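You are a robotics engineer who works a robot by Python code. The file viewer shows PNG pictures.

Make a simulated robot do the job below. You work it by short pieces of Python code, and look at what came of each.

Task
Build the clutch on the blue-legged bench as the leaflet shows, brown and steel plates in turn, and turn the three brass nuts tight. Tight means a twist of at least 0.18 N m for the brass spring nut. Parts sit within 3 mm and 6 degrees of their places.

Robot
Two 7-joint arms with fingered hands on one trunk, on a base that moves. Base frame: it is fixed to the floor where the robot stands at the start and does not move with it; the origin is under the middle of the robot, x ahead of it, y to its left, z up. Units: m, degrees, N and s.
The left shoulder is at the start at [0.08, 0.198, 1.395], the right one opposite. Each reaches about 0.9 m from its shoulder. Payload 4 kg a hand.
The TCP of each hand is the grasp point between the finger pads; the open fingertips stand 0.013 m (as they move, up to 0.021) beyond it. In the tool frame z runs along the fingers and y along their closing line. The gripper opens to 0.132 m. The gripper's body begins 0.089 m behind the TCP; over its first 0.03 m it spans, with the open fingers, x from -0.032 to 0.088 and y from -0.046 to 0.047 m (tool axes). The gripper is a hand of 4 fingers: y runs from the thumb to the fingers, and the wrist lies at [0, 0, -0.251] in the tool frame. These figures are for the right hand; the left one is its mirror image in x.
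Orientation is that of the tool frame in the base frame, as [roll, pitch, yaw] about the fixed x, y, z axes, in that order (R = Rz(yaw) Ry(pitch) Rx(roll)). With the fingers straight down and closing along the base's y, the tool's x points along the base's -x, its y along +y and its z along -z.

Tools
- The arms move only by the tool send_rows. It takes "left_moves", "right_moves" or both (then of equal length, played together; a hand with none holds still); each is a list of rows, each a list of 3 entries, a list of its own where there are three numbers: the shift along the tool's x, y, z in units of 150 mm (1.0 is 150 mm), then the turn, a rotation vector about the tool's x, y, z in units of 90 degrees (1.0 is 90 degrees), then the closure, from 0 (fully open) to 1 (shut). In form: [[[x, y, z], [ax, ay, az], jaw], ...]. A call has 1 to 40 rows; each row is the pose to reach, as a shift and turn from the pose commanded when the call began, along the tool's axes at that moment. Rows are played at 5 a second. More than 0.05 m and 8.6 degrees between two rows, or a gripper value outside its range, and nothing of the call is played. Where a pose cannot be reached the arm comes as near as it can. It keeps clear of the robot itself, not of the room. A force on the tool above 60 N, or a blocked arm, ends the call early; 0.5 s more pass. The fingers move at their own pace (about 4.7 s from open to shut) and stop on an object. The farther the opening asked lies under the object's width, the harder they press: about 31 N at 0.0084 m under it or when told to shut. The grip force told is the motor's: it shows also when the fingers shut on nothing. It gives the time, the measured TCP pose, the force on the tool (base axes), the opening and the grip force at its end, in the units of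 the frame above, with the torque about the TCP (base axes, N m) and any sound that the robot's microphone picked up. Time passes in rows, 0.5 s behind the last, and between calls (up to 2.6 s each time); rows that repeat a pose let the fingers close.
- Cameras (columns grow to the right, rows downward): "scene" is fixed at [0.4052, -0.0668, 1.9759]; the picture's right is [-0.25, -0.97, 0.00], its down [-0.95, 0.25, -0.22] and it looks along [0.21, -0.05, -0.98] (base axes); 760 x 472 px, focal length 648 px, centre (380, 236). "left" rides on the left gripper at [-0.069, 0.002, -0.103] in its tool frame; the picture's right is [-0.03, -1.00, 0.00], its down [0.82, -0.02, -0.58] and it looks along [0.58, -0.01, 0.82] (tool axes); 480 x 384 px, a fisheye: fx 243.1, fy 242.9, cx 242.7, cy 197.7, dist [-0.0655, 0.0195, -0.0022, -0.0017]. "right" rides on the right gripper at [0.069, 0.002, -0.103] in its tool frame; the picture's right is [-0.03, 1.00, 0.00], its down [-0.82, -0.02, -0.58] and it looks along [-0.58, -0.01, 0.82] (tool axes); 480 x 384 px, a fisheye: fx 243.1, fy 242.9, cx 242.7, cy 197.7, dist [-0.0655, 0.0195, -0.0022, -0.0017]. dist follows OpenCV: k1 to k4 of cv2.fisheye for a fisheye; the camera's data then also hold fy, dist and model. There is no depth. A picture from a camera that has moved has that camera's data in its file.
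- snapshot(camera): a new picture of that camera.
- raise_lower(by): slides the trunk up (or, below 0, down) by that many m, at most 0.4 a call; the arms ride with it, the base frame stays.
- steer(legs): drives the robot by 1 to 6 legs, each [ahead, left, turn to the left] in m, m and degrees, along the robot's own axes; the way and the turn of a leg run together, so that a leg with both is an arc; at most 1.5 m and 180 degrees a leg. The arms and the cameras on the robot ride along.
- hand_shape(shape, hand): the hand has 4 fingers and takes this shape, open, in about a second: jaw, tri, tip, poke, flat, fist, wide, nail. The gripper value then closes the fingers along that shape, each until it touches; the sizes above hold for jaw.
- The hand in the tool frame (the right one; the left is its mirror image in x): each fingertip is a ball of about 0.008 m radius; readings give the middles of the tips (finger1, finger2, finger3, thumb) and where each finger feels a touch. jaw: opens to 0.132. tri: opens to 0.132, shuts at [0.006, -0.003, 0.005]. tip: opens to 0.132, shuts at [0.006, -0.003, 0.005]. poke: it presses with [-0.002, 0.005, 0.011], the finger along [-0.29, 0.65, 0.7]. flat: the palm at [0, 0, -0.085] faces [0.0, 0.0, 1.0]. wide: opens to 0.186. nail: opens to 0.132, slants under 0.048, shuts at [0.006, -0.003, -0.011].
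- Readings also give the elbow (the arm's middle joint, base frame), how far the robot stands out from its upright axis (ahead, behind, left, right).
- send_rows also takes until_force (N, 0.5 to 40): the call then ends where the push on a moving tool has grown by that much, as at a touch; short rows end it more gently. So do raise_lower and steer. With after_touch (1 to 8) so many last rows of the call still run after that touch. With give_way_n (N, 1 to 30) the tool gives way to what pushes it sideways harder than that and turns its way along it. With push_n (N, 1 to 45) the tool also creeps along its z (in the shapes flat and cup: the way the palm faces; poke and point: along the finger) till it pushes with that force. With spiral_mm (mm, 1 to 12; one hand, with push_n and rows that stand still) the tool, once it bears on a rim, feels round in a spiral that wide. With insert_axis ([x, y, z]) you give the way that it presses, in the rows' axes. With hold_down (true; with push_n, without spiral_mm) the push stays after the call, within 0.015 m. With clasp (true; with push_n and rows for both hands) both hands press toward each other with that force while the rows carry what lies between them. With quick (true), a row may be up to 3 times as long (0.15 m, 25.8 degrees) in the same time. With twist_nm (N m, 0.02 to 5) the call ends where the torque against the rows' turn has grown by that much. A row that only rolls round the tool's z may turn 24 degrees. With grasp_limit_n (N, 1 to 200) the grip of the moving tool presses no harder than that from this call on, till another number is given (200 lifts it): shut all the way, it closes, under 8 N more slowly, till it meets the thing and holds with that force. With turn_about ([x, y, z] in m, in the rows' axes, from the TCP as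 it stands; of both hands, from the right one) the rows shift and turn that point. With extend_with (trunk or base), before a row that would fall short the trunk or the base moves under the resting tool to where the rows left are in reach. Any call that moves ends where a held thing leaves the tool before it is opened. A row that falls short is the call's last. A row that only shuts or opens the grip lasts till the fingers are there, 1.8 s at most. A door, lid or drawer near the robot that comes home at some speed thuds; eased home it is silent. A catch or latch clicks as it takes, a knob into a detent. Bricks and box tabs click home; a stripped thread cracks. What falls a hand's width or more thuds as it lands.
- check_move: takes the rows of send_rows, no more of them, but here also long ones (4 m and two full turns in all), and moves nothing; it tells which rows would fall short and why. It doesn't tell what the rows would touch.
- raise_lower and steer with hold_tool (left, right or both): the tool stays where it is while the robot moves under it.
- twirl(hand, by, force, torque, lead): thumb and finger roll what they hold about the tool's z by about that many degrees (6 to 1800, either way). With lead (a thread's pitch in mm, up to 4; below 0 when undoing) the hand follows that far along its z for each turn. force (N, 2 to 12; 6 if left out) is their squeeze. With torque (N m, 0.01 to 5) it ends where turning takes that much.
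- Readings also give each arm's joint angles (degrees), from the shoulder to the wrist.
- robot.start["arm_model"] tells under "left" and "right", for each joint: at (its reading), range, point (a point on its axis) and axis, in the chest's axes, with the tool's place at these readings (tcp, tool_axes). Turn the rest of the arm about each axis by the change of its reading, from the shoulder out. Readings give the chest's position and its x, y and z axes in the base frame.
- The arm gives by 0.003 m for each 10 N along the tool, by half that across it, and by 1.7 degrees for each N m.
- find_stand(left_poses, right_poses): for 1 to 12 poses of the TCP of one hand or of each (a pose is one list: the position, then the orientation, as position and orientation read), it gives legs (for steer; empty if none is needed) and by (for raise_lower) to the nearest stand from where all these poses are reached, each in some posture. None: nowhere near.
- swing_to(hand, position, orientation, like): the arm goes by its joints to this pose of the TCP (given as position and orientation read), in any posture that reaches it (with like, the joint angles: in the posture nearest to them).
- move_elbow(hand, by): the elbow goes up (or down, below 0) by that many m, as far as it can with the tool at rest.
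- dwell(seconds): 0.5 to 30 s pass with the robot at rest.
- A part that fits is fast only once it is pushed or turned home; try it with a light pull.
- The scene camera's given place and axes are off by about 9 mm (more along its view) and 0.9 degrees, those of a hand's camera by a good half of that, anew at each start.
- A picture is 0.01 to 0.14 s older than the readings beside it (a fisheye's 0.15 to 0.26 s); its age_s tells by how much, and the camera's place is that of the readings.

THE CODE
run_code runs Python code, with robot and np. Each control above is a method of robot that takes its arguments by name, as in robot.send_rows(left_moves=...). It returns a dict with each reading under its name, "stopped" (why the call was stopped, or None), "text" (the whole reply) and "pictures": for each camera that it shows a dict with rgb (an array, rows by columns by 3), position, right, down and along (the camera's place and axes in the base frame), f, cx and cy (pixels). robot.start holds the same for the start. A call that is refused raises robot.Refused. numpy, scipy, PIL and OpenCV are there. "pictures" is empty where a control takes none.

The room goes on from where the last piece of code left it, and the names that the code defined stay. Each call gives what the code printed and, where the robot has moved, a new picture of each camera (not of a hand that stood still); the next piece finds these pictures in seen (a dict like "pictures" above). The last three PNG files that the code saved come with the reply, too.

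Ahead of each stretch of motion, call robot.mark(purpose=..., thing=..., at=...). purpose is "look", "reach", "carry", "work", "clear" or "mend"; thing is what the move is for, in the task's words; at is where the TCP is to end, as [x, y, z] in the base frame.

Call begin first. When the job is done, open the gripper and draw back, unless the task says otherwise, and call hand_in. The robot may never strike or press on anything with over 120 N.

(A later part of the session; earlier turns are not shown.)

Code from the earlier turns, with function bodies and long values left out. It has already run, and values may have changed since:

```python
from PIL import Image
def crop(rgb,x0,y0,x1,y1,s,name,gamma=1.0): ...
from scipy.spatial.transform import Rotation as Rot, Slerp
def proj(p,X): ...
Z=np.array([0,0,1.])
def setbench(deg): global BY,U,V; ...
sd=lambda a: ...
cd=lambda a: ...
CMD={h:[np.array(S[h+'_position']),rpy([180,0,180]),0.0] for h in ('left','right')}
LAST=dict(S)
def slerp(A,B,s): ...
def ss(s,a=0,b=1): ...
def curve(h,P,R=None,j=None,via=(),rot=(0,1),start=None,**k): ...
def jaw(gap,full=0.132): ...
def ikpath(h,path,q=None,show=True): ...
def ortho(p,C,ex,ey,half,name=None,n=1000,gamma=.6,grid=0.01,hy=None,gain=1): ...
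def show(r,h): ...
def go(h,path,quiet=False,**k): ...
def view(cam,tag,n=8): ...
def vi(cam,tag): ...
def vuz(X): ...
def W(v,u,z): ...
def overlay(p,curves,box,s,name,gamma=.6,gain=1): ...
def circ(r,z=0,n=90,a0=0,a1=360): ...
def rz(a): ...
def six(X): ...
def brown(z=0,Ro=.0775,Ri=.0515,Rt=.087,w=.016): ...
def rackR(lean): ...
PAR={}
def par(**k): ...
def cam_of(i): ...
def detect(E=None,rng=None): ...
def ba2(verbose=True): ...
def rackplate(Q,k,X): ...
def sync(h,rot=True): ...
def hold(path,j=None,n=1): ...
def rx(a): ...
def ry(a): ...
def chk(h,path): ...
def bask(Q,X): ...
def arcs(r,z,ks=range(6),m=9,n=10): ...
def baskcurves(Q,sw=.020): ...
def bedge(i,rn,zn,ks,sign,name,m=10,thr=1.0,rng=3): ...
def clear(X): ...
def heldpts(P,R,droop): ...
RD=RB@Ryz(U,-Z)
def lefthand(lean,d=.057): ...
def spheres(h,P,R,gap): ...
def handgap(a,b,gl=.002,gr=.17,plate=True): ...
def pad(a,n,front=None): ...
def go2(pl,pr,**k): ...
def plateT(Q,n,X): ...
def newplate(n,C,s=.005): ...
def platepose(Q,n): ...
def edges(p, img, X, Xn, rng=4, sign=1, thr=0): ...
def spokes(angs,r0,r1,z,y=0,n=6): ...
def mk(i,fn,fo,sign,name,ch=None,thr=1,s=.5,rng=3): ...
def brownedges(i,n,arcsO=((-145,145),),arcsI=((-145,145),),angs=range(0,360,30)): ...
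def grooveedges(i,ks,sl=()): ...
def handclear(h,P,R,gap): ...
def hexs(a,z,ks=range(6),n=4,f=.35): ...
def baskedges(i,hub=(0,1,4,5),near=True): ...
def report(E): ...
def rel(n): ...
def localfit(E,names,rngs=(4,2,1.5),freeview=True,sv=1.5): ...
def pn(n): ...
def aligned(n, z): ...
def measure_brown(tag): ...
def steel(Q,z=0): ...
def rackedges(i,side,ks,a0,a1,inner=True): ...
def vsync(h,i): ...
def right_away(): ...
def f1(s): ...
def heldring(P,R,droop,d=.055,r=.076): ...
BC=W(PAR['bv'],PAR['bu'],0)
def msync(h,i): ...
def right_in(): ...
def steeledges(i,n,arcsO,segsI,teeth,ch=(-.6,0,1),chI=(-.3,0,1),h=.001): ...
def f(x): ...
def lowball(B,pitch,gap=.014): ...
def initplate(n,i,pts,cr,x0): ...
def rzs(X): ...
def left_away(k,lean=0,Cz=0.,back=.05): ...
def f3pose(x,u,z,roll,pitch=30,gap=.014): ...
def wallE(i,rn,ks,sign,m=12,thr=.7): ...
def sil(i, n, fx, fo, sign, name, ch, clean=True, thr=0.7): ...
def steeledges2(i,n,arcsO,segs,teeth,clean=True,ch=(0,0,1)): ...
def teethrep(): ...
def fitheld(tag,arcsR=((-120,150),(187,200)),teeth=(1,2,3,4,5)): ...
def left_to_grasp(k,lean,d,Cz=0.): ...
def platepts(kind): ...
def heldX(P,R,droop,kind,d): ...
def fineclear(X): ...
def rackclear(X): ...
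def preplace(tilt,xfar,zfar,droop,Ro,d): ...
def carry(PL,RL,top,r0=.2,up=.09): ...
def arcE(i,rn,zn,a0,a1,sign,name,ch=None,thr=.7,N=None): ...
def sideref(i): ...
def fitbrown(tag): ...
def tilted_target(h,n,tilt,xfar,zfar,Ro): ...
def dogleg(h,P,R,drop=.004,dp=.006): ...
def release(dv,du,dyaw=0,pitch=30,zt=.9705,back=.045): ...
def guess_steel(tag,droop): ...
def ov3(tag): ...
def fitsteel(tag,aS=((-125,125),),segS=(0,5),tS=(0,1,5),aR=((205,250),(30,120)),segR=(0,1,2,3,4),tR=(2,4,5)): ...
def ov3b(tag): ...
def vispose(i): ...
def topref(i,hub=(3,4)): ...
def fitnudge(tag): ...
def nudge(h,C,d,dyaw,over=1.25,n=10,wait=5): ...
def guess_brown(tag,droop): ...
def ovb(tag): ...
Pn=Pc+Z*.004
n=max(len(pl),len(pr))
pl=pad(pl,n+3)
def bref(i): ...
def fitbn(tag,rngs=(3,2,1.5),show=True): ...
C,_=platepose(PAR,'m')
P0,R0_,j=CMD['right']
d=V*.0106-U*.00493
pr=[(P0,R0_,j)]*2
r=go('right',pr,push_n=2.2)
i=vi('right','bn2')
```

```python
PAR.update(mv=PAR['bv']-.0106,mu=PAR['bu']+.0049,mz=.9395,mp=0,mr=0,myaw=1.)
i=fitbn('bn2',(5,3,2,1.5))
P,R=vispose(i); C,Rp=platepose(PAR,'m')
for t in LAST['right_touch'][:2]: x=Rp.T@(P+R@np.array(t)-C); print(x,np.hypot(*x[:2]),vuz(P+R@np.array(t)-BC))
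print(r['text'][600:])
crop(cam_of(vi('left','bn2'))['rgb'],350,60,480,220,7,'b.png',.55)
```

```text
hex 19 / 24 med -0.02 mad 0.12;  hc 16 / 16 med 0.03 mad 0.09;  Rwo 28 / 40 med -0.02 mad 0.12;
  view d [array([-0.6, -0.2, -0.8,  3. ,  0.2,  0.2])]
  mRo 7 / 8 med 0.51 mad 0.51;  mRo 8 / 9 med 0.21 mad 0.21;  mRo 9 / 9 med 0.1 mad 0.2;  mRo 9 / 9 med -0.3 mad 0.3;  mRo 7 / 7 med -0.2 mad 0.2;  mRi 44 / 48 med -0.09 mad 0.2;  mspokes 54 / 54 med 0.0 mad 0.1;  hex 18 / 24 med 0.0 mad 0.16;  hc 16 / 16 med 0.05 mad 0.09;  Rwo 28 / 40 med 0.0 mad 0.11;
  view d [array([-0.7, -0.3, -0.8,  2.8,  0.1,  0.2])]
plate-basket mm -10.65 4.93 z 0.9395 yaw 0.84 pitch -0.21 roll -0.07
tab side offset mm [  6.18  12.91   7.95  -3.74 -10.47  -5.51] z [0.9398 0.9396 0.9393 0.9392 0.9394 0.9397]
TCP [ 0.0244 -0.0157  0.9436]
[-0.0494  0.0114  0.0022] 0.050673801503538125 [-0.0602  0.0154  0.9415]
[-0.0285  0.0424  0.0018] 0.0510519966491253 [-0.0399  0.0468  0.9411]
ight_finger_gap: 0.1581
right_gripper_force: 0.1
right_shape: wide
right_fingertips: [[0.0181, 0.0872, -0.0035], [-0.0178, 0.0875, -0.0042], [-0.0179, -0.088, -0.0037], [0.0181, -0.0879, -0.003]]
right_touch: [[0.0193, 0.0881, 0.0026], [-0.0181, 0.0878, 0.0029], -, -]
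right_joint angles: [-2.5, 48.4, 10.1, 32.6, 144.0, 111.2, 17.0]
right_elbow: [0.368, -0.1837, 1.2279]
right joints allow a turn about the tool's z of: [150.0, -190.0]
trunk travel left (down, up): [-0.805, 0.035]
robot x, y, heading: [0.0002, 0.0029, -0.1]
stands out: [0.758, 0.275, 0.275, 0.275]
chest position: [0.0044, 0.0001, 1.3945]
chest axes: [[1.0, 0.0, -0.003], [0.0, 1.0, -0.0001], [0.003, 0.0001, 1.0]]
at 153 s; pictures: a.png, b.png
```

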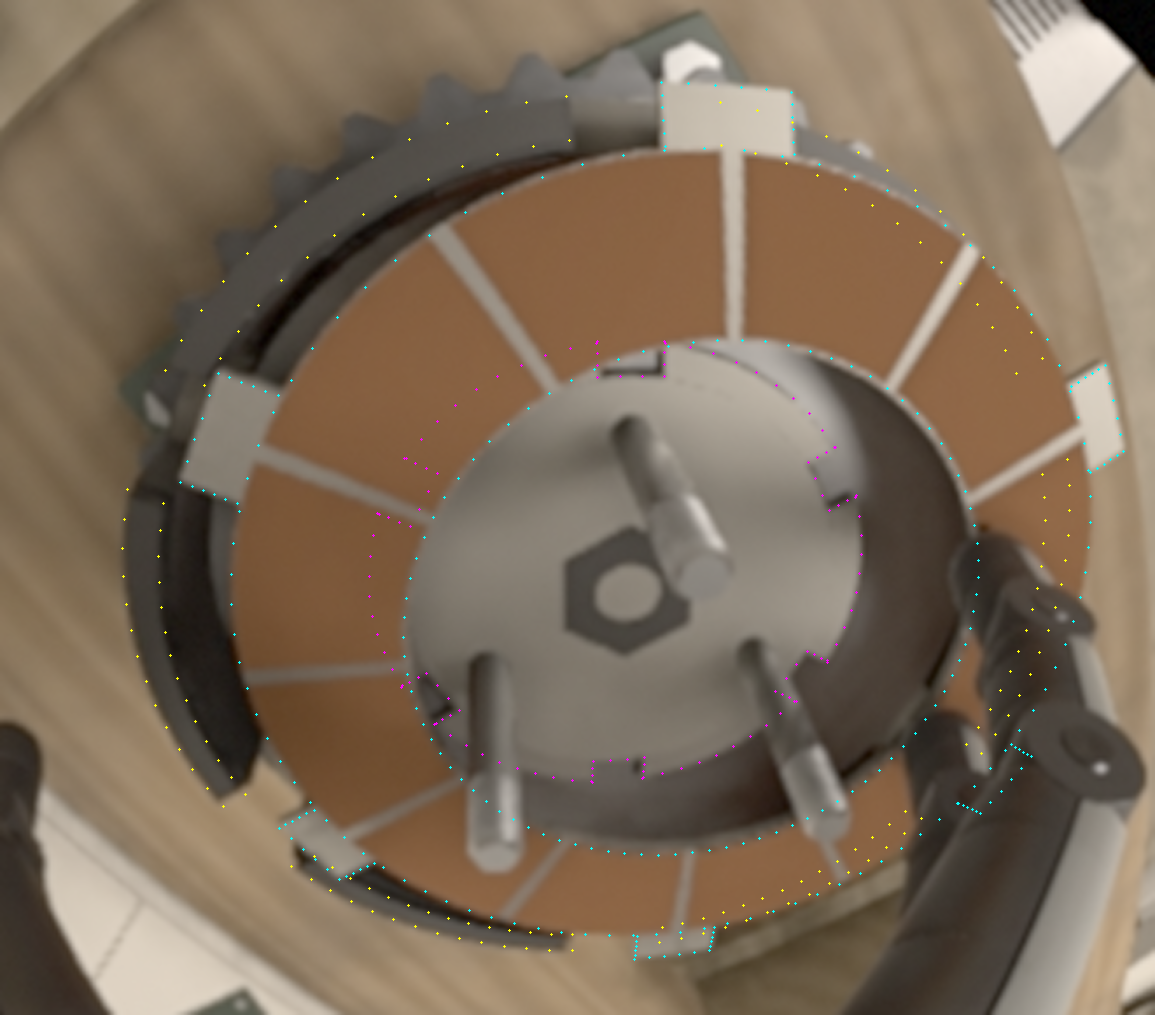

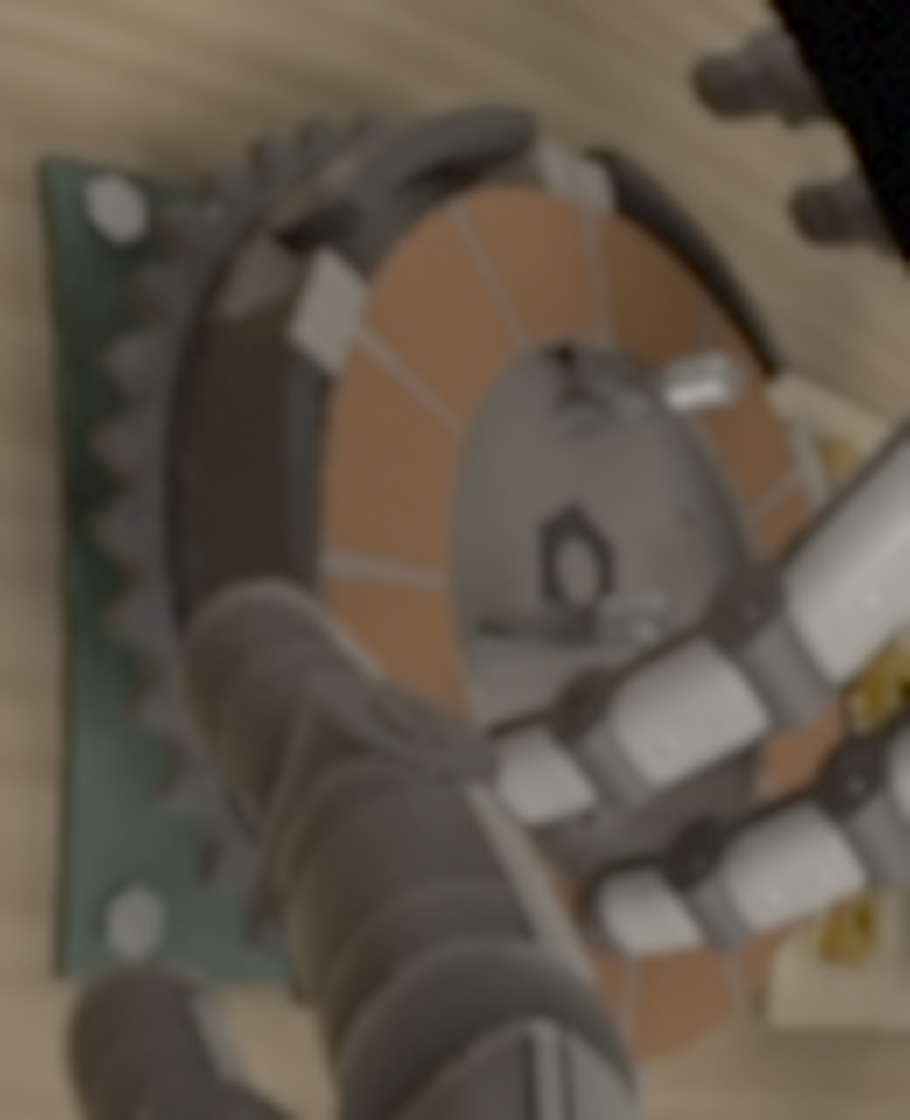

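```python
vsync('right',vi('right','bn2')); P0,R0_,j=CMD['right']; C,_=platepose(PAR,'m')
TM=np.array([0,.088,-.0037]); M0=P0+R0_@TM
R1=rz(63)@RD; R1=Rot.from_rotvec(R1[:,0]*np.radians(1.6)).as_matrix()@R1; print('y z-comp',R1[2,1])
e=(rz(63)@RD)[:,1]; yE=np.sqrt((.0778+.0045)**2-.018**2); M1=C+e*yE; zc=.9414+.007
pr=[]
for s,dz in [(.05,.0008),(.22,.0008),(.45,.0008),(.68,.0008),(.86,.0004),(.96,-.0008),(1,-.0021)]:
    M=M0+(M1-M0)*s; M[2]=zc+dz; R=slerp(R0_,R1,s); pr.append((M-R@TM,R,j))
print(vuz(M0-BC),vuz(M1-BC),vuz(pr[-1][0]+pr[-1][1]@np.array([0,-.088,-.0037])-BC))
robot.mark(purpose='mend',thing='third brown plate',at=[float(x) for x in pr[-1][0]])
r=go('right',pr,until_force=5)
view('right','bn3'); i=fitbn('bn3',(5,3,2,1.5))
P,R=vispose(i); C,Rp=platepose(PAR,'m')
for t in LAST['right_fingertips']: x=Rp.T@(P+R@np.array(t)-C); print(x,np.hypot(*x[:2]).round(4),np.degrees(np.arctan2(x[1],x[0])).round(1),vuz(P+R@np.array(t)-BC))
```

```text
y z-comp -0.027921638723568867
[-0.0497  0.0316  0.9477] [-0.0823  0.0412  0.9395] [ 0.0747 -0.0382  0.9512]
t 155.2 stopped: None | pos [ 0.6537 -0.1455  0.9433] err mm [ 0.4 -0.3 -1.8] rot err [-0.21 -0.07 -0.38]
  F [-0.4, -0.1, 0.4] T [0.04, 0.06, -0.01] gap 0.1578 grip 0.2 q [-5.8, 36.8, 18.8, 41.2, 139.1, 117.4, 11.6] chest z 1.3945
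  tips [[0.0181, 0.0895, -0.0035], [-0.0178, 0.0875, -0.0042], [-0.0179, -0.088, -0.0037], [0.0181, -0.0879, -0.003]]
   {'right_touch': [None, [-0.0176, 0.0819, 0.0002], None, None], "right joints allow a turn about the tool's z of": [160.0, -190.0]}
  hex 20 / 24 med -0.07 mad 0.08;  hc 10 / 16 med 0.02 mad 0.12;  Rwo 35 / 40 med 0.0 mad 0.21;
  view d [array([-1.3,  0.1, -2.1,  1.8, -0.2,  0.1])]
  mRo 8 / 8 med 0.2 mad 0.2;  mRo 9 / 9 med 0.0 mad 0.1;  mRo 8 / 9 med -0.21 mad 0.26;  mRo 9 / 9 med -0.31 mad 0.31;  mRo 7 / 7 med -0.39 mad 0.39;  mRi 44 / 48 med 0.09 mad 0.2;  mspokes 54 / 54 med 0.0 mad 0.09;  hex 20 / 24 med -0.08 mad 0.11;  hc 10 / 16 med 0.08 mad 0.13;  Rwo 34 / 40 med 0.0 mad 0.2;
  view d [array([-1.3,  0.1, -2.1,  1.9, -0.1,  0.2])]
plate-basket mm -10.5 4.88 z 0.9394 yaw 0.77 pitch -0.3 roll -0.18
tab side offset mm [  6.03  12.65   7.74  -3.8  -10.43  -5.51] z [0.9398 0.9394 0.9389 0.9389 0.9394 0.9398]
TCP [-0.0038  0.0008  0.9439]
[-0.0808  0.0223  0.0055] 0.0838 164.6 [-0.0917  0.0258  0.9444]
[-0.062   0.0529  0.0062] 0.0815 139.5 [-0.0734  0.0568  0.9451]
[ 0.0925 -0.0301  0.0107] 0.0973 -18.0 [ 0.0825 -0.0237  0.9506]
[ 0.0754 -0.0618  0.01  ] 0.0975 -39.3 [ 0.0659 -0.0556  0.9499]
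at 155 s; pictures: scene, right, a.png
```

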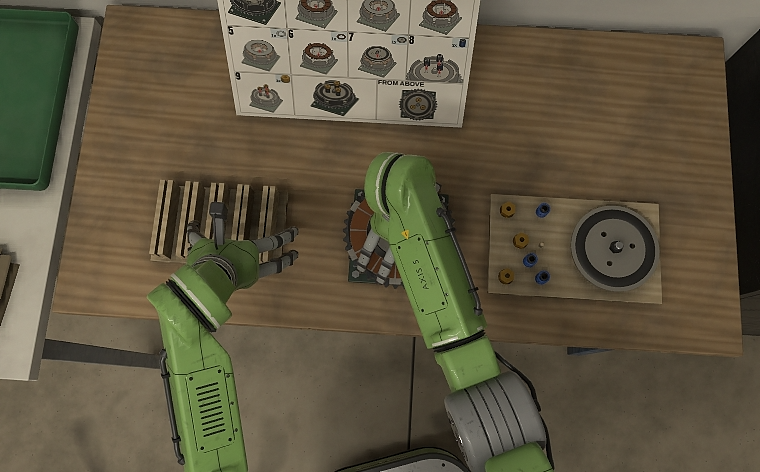

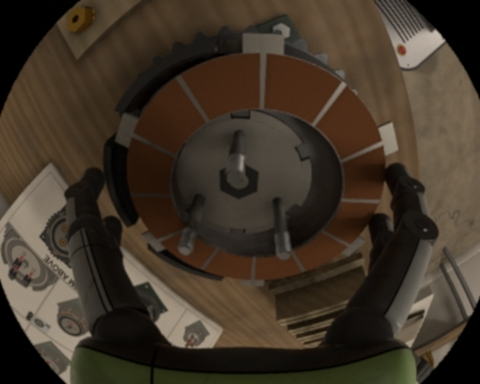

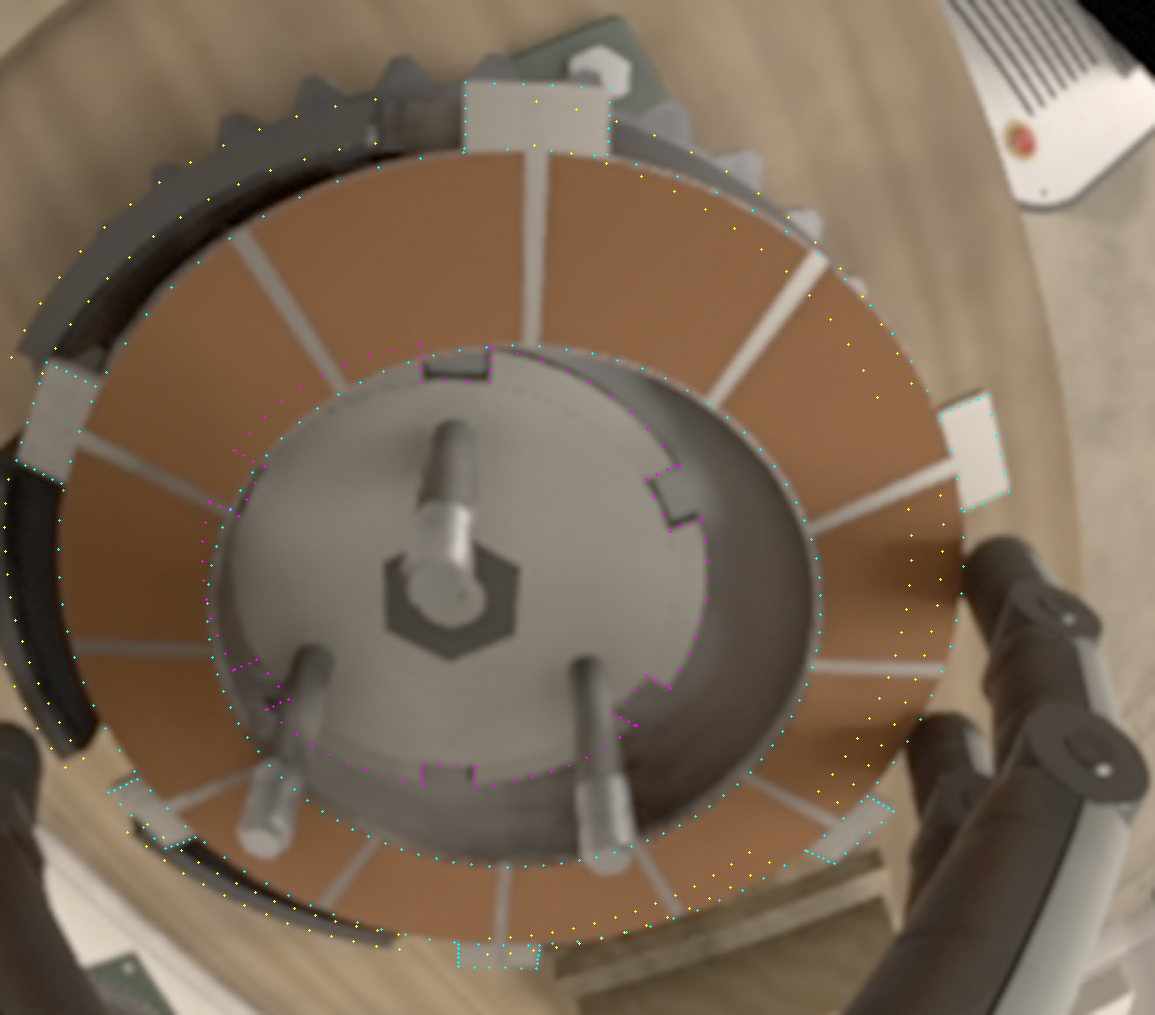

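```python
vsync('right',vi('right','bn3'))
C,_=platepose(PAR,'m'); P0,R0_,j=CMD['right']; d=V*.0105-U*.00488; pr=[]
for s in (.15,.35,.55,.72,.86,.97,1.06):
    D=rz(-.77*s); pr.append((C+d*s+D@(P0-C)+Z*.001*ss(s,.4,.9),D@R0_,j))
robot.mark(purpose='mend',thing='third brown plate',at=[float(x) for x in pr[-1][0]])
r=go('right',pr,until_force=6)
view('right','bn4'); view('left','bn4')
PAR.update(mv=PAR['bv'],mu=PAR['bu'],mz=.9215,mp=0,mr=0,myaw=.18)
i=vi('right','bn4'); localfit(bref(i),[],(4,1.5))
overlay(cam_of(i),[plateT(PAR,'m',brown(.0018,PAR['Ro'],PAR['Ri'],.087,.018))]+baskcurves(PAR,PAR['sw'])[:3:2],(100,10,430,300),3.5,'a.png',.6,1.3)
```

```text
t 157.1 stopped: None | pos [ 0.6628 -0.1549  0.9451] err mm [ 0.9 -0.7  0.2] rot err [ 0.09 -0.14  0.36]
  F [-0.5, 0.0, 0.0] T [0.0, -0.02, 0.0] gap 0.1574 grip 0.2 q [-4.9, 40.0, 16.7, 39.0, 140.0, 115.6, 12.2] chest z 1.3945
  tips [[0.0184, 0.088, -0.004], [-0.0176, 0.0885, -0.003], [-0.0179, -0.088, -0.0037], [0.0181, -0.0879, -0.003]]
   {"right joints allow a turn about the tool's z of": [160.0, -190.0]}
  hex 22 / 24 med -0.05 mad 0.14;  hc 12 / 16 med 0.01 mad 0.15;  Rwo 36 / 40 med -0.04 mad 0.1;
  view d [array([ 0.2, -0.8,  1.7,  4.5,  1. ,  0.5])]
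at 157 s; pictures: scene, right, a.png
```

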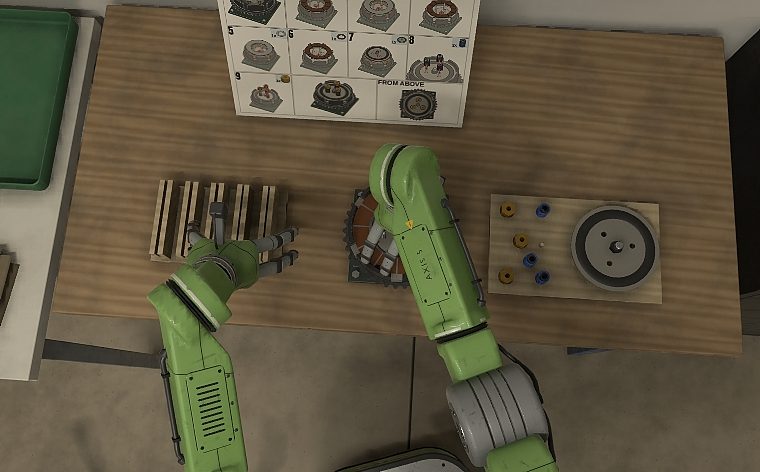

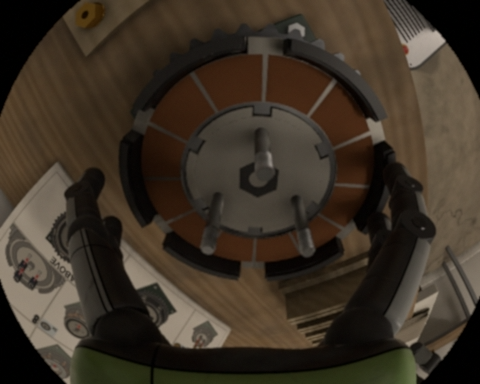

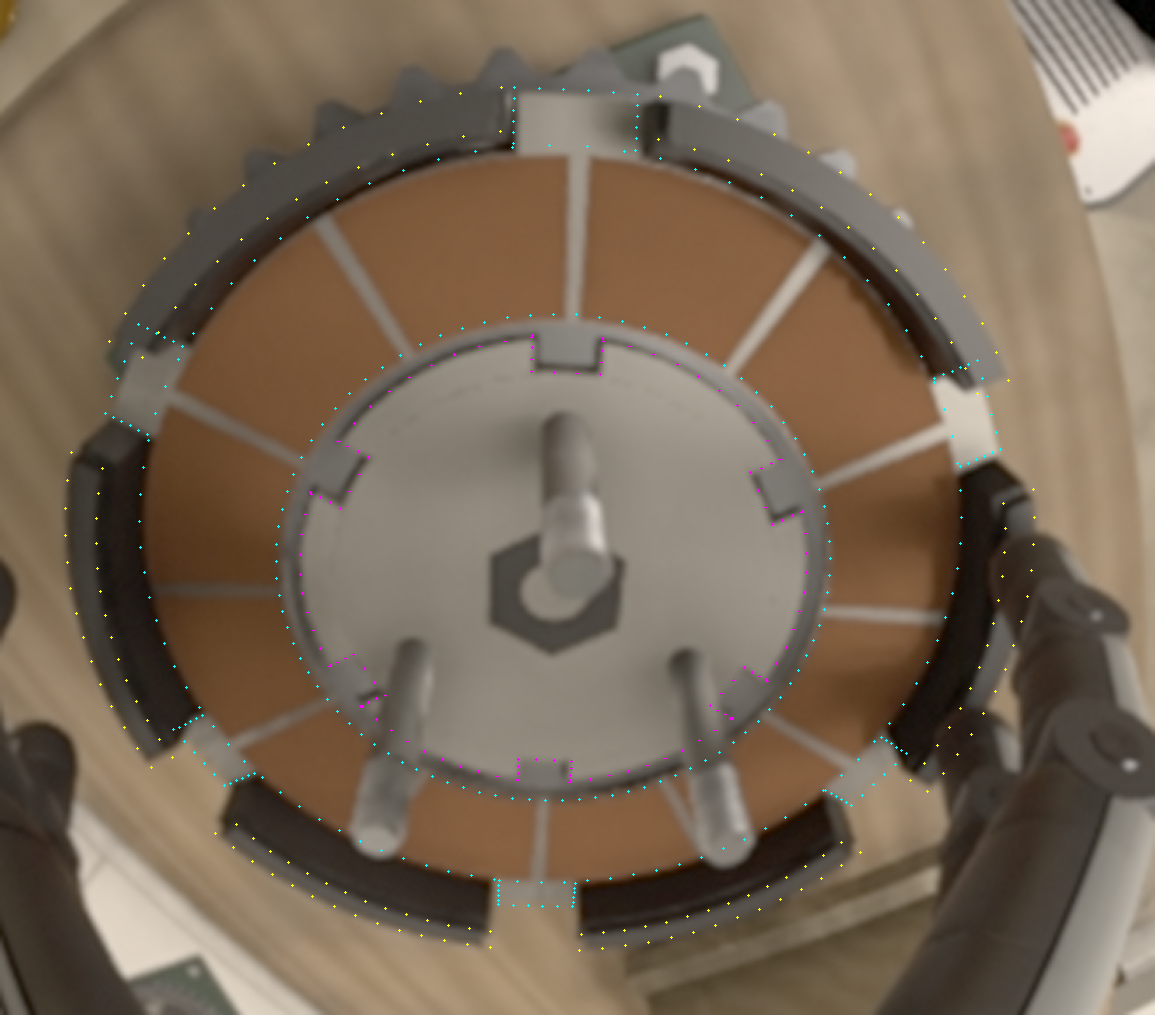

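```python
i=fitbn('bn4',(4,3,2,1.5))
STUD=[bask(PAR,np.array([.03*cd(a),.03*sd(a),0])) for a in (0,120,240)]; print(STUD, BC)
ims=[]
for cam,tag,k in (('left','rl4',2),('left','pp4',2),('right','nudge4',1)):
    p=cam_of(vi(cam,tag)); d=STUD[k]-p['position']; d[2]=0; d/=np.linalg.norm(d); ex=np.cross(d,Z)
    ims.append(ortho(p,STUD[k]+Z*.95,ex,Z,.012,None,n=360,hy=.032,gain=1.5))
Image.fromarray(np.hstack(ims)).save('b.png')
# pressure plate from the side
ims=[]
for cam,tag in (('right','wait1'),('right','wait2'),('right','in5'),('right','start')):
    p=cam_of(vi(cam,tag)); Cc=W(.6705,-.312,.88); print(tag,vuz(p['position']),proj(p,Cc[None])); d=Cc-p['position']; d[2]=0; d/=np.linalg.norm(d); ex=np.cross(d,Z)
    ims.append(ortho(p,Cc,ex,Z,.09,None,n=1080,hy=.035,gain=1.5))
Image.fromarray(np.vstack(ims[:3])).save('c.png')
```

```text
hex 22 / 24 med -0.08 mad 0.14;  hc 12 / 16 med 0.02 mad 0.17;  Rwo 36 / 40 med -0.03 mad 0.12;
  view d [array([ 0.2, -0.8,  1.7,  4.6,  1. ,  0.5])]
  mRo 7 / 8 med 0.5 mad 0.5;  mRo 8 / 9 med 0.05 mad 0.1;  mRo 9 / 9 med -0.11 mad 0.11;  mRo 8 / 9 med -0.2 mad 0.2;  mRo 6 / 7 med -0.41 mad 0.41;  mRi 44 / 48 med -0.01 mad 0.29;  mspokes 51 / 54 med 0.0 mad 0.11;  hex 22 / 24 med -0.05 mad 0.12;  hc 12 / 16 med 0.0 mad 0.16;  Rwo 36 / 40 med -0.03 mad 0.11;
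  view d [array([ 0.2, -0.8,  1.7,  4.4,  1. ,  0.5])]
plate-basket mm 0.3 1.35 z 0.9204 yaw -0.24 pitch -0.26 roll -0.07
tab side offset mm [ 1.    0.06 -1.29 -1.71 -0.77  0.58] z [0.9208 0.9205 0.9202 0.9201 0.9203 0.9207]
TCP [ 0.0078 -0.0039  0.9445]
[array([ 0.6849, -0.1569,  0.    ]), array([ 0.6501, -0.1183,  0.    ]), array([ 0.6341, -0.1678,  0.    ])] [ 0.6564 -0.1477  0.    ]
wait1 [ 0.5756 -0.1388  1.1689] [[120.5273 135.3073]]
wait2 [ 0.589  -0.0981  1.1576] [[ 91.7347 132.4856]]
in5 [ 0.5903 -0.147   1.1491] [[117.494  129.9184]]
start [ 0.347  -0.2053  1.0945] [[120.4188 262.9914]]
at 157 s; pictures: a.png, b.png, c.png
```

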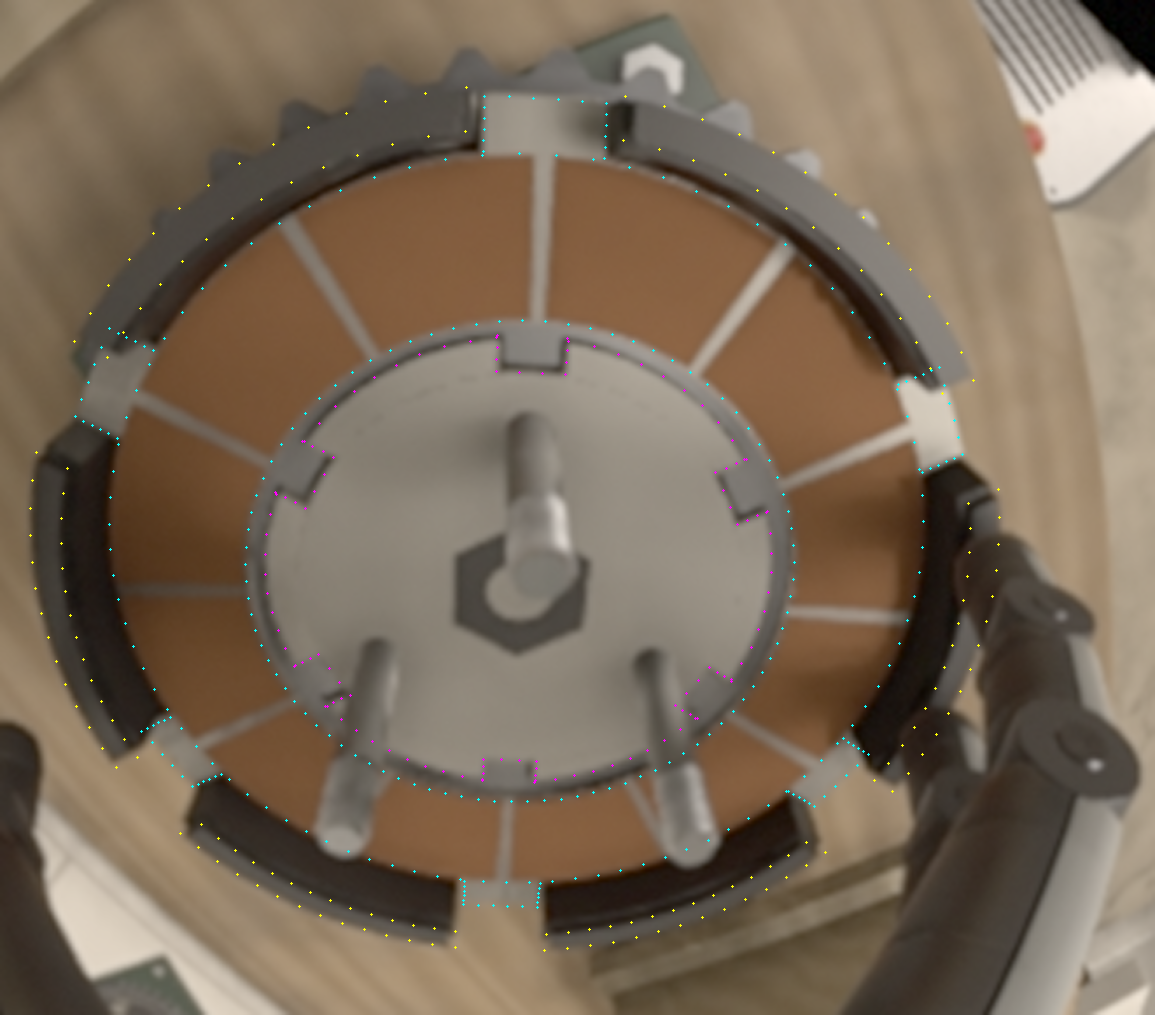

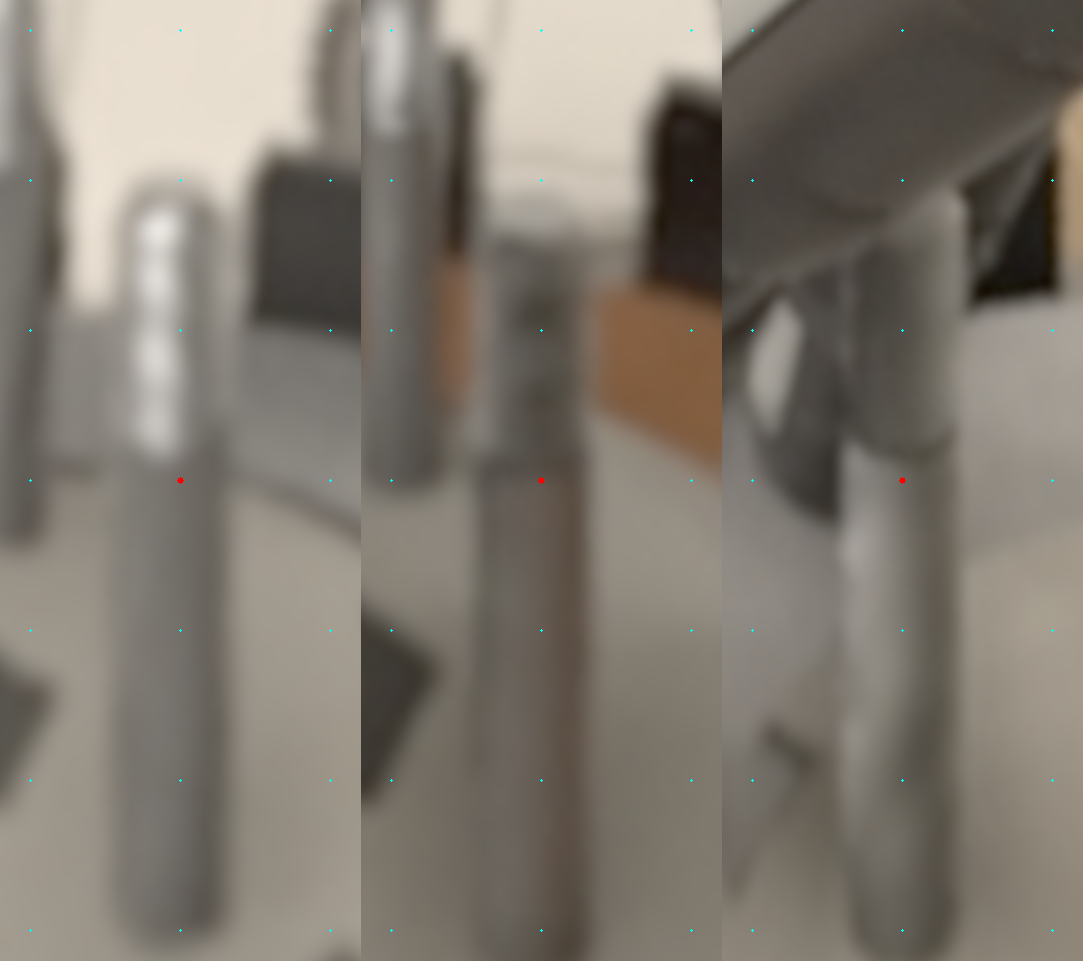

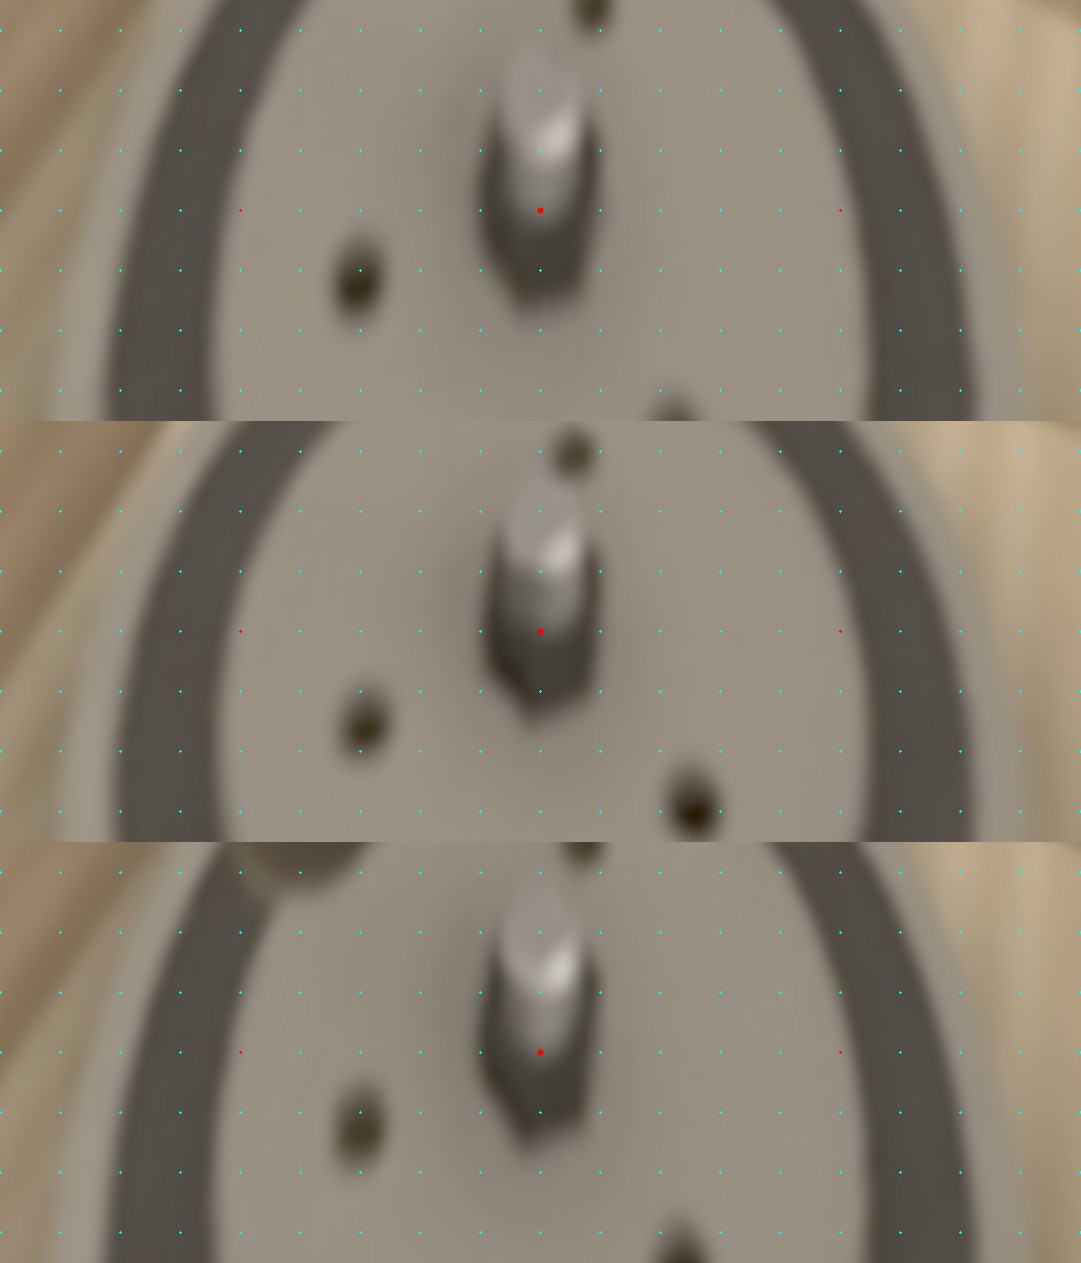

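```python
p=cam_of(vi('right','start')); crop(p['rgb'],50,200,260,320,6,'a.png',.55)
par(pv=(.6705,.003),pu=(-.312,.003),pz=(.877,.005),pyaw=(40.,5),pp=(0.,1.),pr=(0.,1.),Pa=(.0525,.003),Pb=(.068,.003),Po=(.076,.003),Ph=(.0047,.001),Pr=(.03,.0005))
def hole(Q,k,dr=0,z=0,n=14): return circ(Q['Ph']+dr,z,n)+np.array([cd(120*k),sd(120*k),0])*Q['Pr']
def ppcurves(Q): return [plateT(Q,'p',np.vstack([circ(Q['Pa'],0),circ(Q['Pb'],0),circ(Q['Po'],0)]+[hole(Q,k) for k in range(3)])),plateT(Q,'p',np.vstack([circ(.006,.022,16),circ(.006,.007,16)]))]
def ppedges(i,A=((0,355),),ks=(0,1,2),s=.5):
    E=[]
    for rn,sg in (('Pa',-1),('Pb',1)):
        for a0,a1 in A:
            N=int((a1-a0)/7)+2; E.append(mk(i,lambda Q,rn=rn,a0=a0,a1=a1,N=N:plateT(Q,'p',circ(Q[rn],0,N,a0,a1)),lambda Q,rn=rn,a0=a0,a1=a1,N=N:plateT(Q,'p',circ(Q[rn]+.001,0,N,a0,a1)),sg,rn,s=s))
    for k in ks: E.append(mk(i,lambda Q,k=k:plateT(Q,'p',hole(Q,k)),lambda Q,k=k:plateT(Q,'p',hole(Q,k,.001)),1,'h%d'%k,s=s))
    return E
E=ppedges(vi('scene','s2in'),s=.25)+ppedges(vi('right','wait2'),((20,300),))+ppedges(vi('right','wait1'),((40,320),))+ppedges(vi('right','pp5'),((50,330),))
localfit(E,pn('p')+['Pa','Pb','Ph','Pr'],(3,2,1.5)); print({k:round(PAR[k],4) for k in pn('p')+['Pa','Pb','Ph','Pr']})
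overlay(p,ppcurves(PAR),(50,200,200,320),7,'b.png',.55); overlay(cam_of(vi('scene','s2in')),ppcurves(PAR),(565,200,665,300),9,'c.png')
```

```text
Pa 52 / 52 med 0.1 mad 0.1;  Pb 52 / 52 med -0.05 mad 0.1;  h0 14 / 14 med -0.15 mad 0.15;  h1 14 / 14 med -0.21 mad 0.21;  h2 14 / 14 med -0.21 mad 0.21;  Pa 42 / 42 med -0.1 mad 0.1;  Pb 40 / 42 med 0.1 mad 0.1;  h0 14 / 14 med 0.2 mad 0.2;  h1 14 / 14 med 0.2 mad 0.2;  h2 14 / 14 med 0.04 mad 0.1;  Pa 42 / 42 med -0.1 mad 0.1;  Pb 42 / 42 med 0.1 mad 0.1;  h0 14 / 14 med 0.15 mad 0.15;  h1 14 / 14 med 0.14 mad 0.14;  h2 14 / 14 med 0.09 mad 0.09;  Pa 38 / 42 med -0.1 mad 0.1;  Pb 40 / 42 med 0.09 mad 0.1;  h0 14 / 14 med 0.15 mad 0.15;  h1 14 / 14 med 0.24 mad 0.24;  h2 14 / 14 med 0.09 mad 0.1;
  view d [array([ 0.2, -0.1, -0.2,  0.1,  0.2,  0.2]), array([ 0.1,  0.2,  0.1, -0.4,  0.3, -0.1]), array([-2.4,  0.1,  0.2,  0.1, -0. , -0.4])]
{'pv': np.float64(0.6703), 'pu': np.float64(-0.3115), 'pz': np.float64(0.8781), 'pyaw': np.float64(40.0481), 'pp': np.float64(-0.004), 'pr': np.float64(-0.2303), 'Pa': np.float64(0.0523), 'Pb': np.float64(0.0686), 'Ph': np.float64(0.0042), 'Pr': np.float64(0.03)}
at 157 s; pictures: a.png, b.png, c.png
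```

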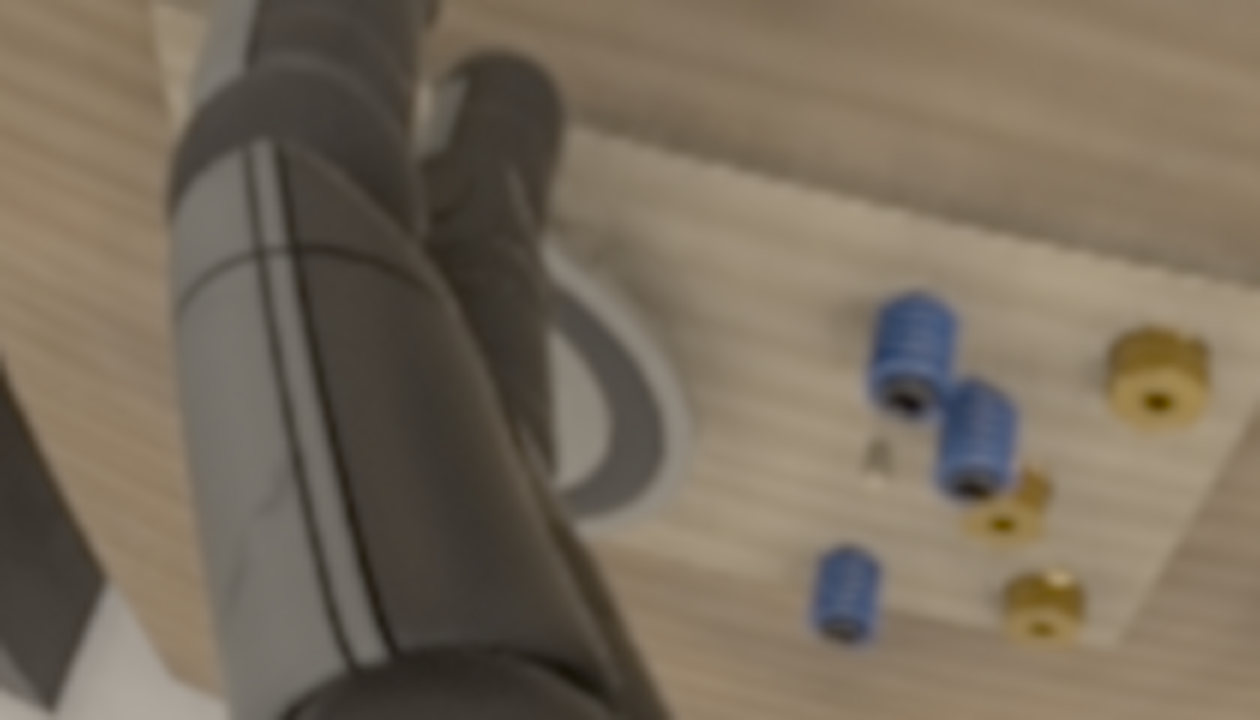

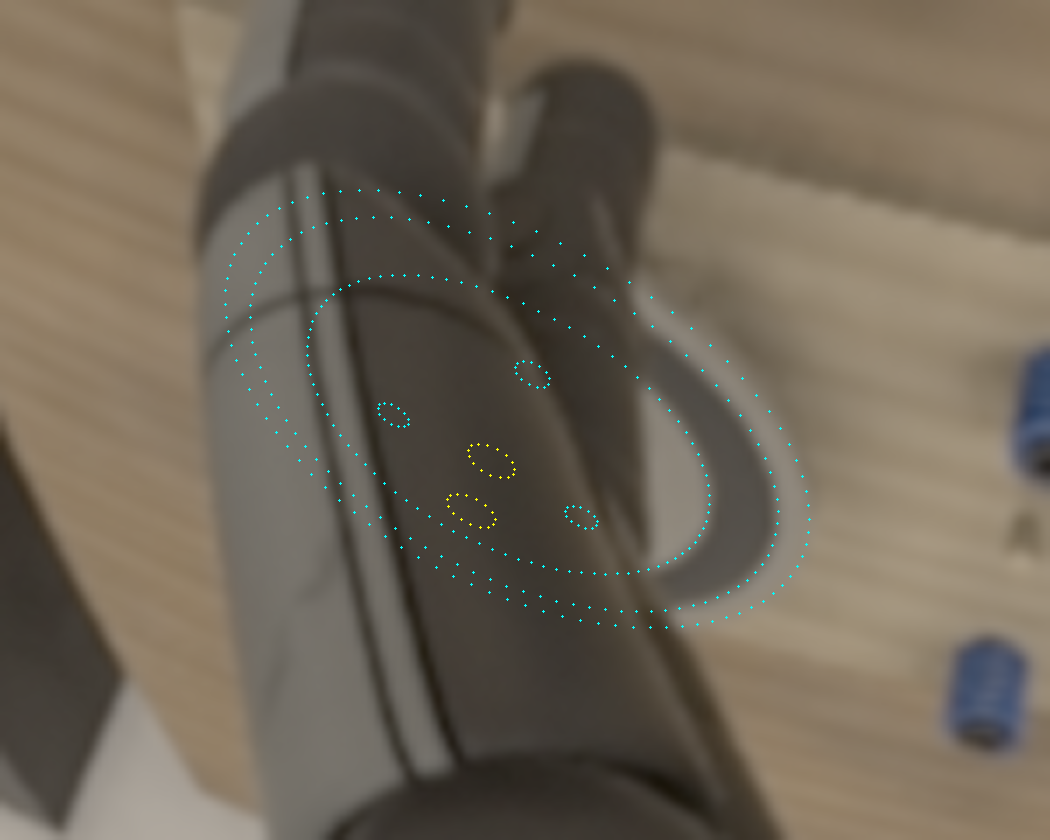

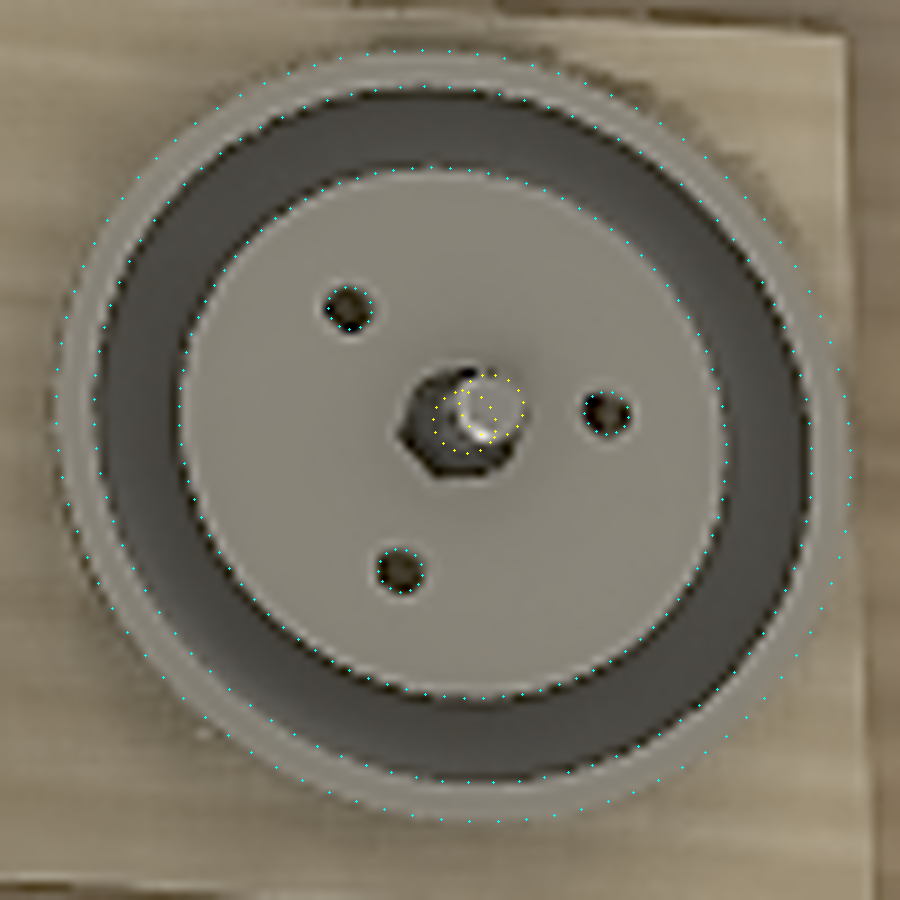

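```python
vsync('right',vi('right','bn4')); P0,R0_,j=CMD['right']
P1=P0+Z*.06-U*.012; pr=curve('right',P1,rz(56)@RD,via=[P0+Z*.04],rot=(.3,1),dp=.025)
PIN=W(PAR['pv'],PAR['pu'],.893); TP=np.array([.006,-.003,.005]); Rk=rz(-20)@RD; Pk=PIN-Rk@TP
pr2=curve('right',Pk+Z*.03,Rk,j=jaw(.032),via=[P1+Z*.02-U*.1,Pk+Z*.12],start=pr[-1],rot=(0,.85),dp=.035,da=12)
chk('right',pr+pr2+[(Pk,Rk,1.)]); ikpath('right',pr+pr2+[(Pk,Rk,1.)]); print(len(pr),len(pr2))
robot.mark(purpose='clear',thing='third brown plate',at=[float(x) for x in P1])
r=go('right',pr)
robot.mark(purpose='reach',thing='pressure plate',at=[float(x) for x in Pk])
r=robot.hand_shape(shape='tip',hand='right'); LAST.update({k:v for k,v in r.items() if k!='pictures'}); CMD['right'][2]=0.; show(r,'right'); view('right','tip0');
```

```text
every row is in reach
18 [ 33.  38.  10.  43. 144. 111.  58.] 0.0 elbow [ 0.2917 -0.3372  1.1791] wrist [ 0.5469 -0.5056  1.1493]
4 14
t 158.2 stopped: None | pos [ 0.6588 -0.1678  1.0047] err mm [-0.  -2.6  0.2] rot err [-0.17 -0.26 -0.08]
  F [0.4, 0.4, 0.1] T [0.02, -0.01, -0.01] gap 0.1574 grip 0.1 q [-3.2, 37.9, 25.6, 40.3, 132.8, 130.0, 8.2] chest z 1.3945
  tips [[0.0184, 0.088, -0.004], [-0.0176, 0.0885, -0.003], [-0.0179, -0.088, -0.0037], [0.0181, -0.0879, -0.003]]
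   {"right joints allow a turn about the tool's z of": [170.0, -190.0]}
t 159.1 stopped: None | pos [ 0.6588 -0.1674  1.0045] err mm [-0.  -2.2  0. ] rot err [-0.24 -0.19  0.02]
  F [-0.6, 0.0, 0.0] T [0.01, 0.0, 0.0] gap 0.1312 grip 0.1 q [-3.2, 38.1, 25.5, 40.1, 132.8, 129.9, 8.1] chest z 1.3945
  tips [[0.0184, 0.0751, 0.0046], [-0.0178, 0.0737, 0.0052], [-0.0177, -0.0753, 0.0057], [0.0183, -0.0738, 0.0046]]
at 159 s; pictures: scene, right
```

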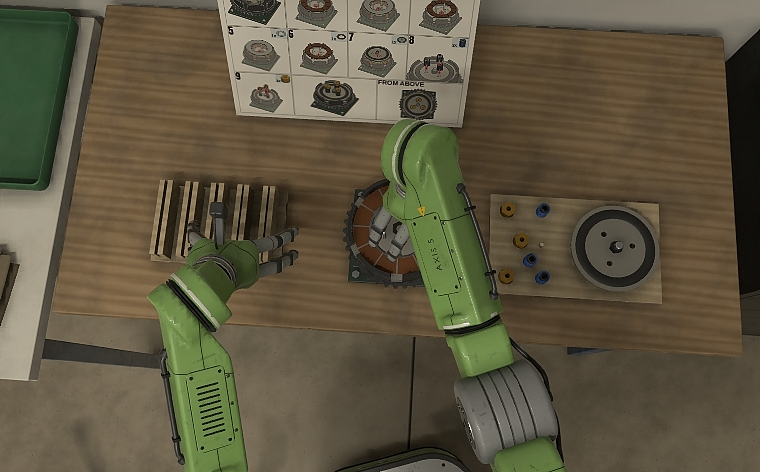

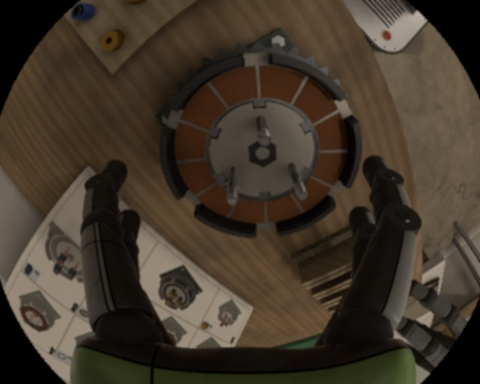

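```python
msync('right',vi('right','tip0')); P1=CMD['right'][0]
pr2=curve('right',Pk+Z*.03,Rk,j=jaw(.032),via=[P1+Z*.02-U*.1,Pk+Z*.12],rot=(0,.85),dp=.035,da=7.5); print(len(pr2))
r=go('right',pr2); view('right','pin0'); i=vi('right','pin0')
overlay(cam_of(i),ppcurves(PAR),(90,10,400,320),3.5,'a.png',.6,1.3)
```

```text
15
t 162.5 stopped: None | pos [ 0.5468 -0.5065  0.927 ] err mm [-0.1 -0.9 -1. ] rot err [ 0.52 -0.15 -0.08]
  F [0.2, -0.2, 0.2] T [0.0, 0.0, -0.02] gap 0.0312 grip 0.0 q [33.7, 36.2, 12.9, 48.1, 139.3, 120.4, 53.2] chest z 1.3962
  tips [[0.0184, 0.0245, 0.0049], [-0.0181, 0.0241, 0.0045], [-0.0183, -0.0236, 0.0052], [0.018, -0.0241, 0.0055]]
   {"right joints allow a turn about the tool's z of": [120.0, -230.0]}
at 162 s; pictures: scene, right, a.png
```

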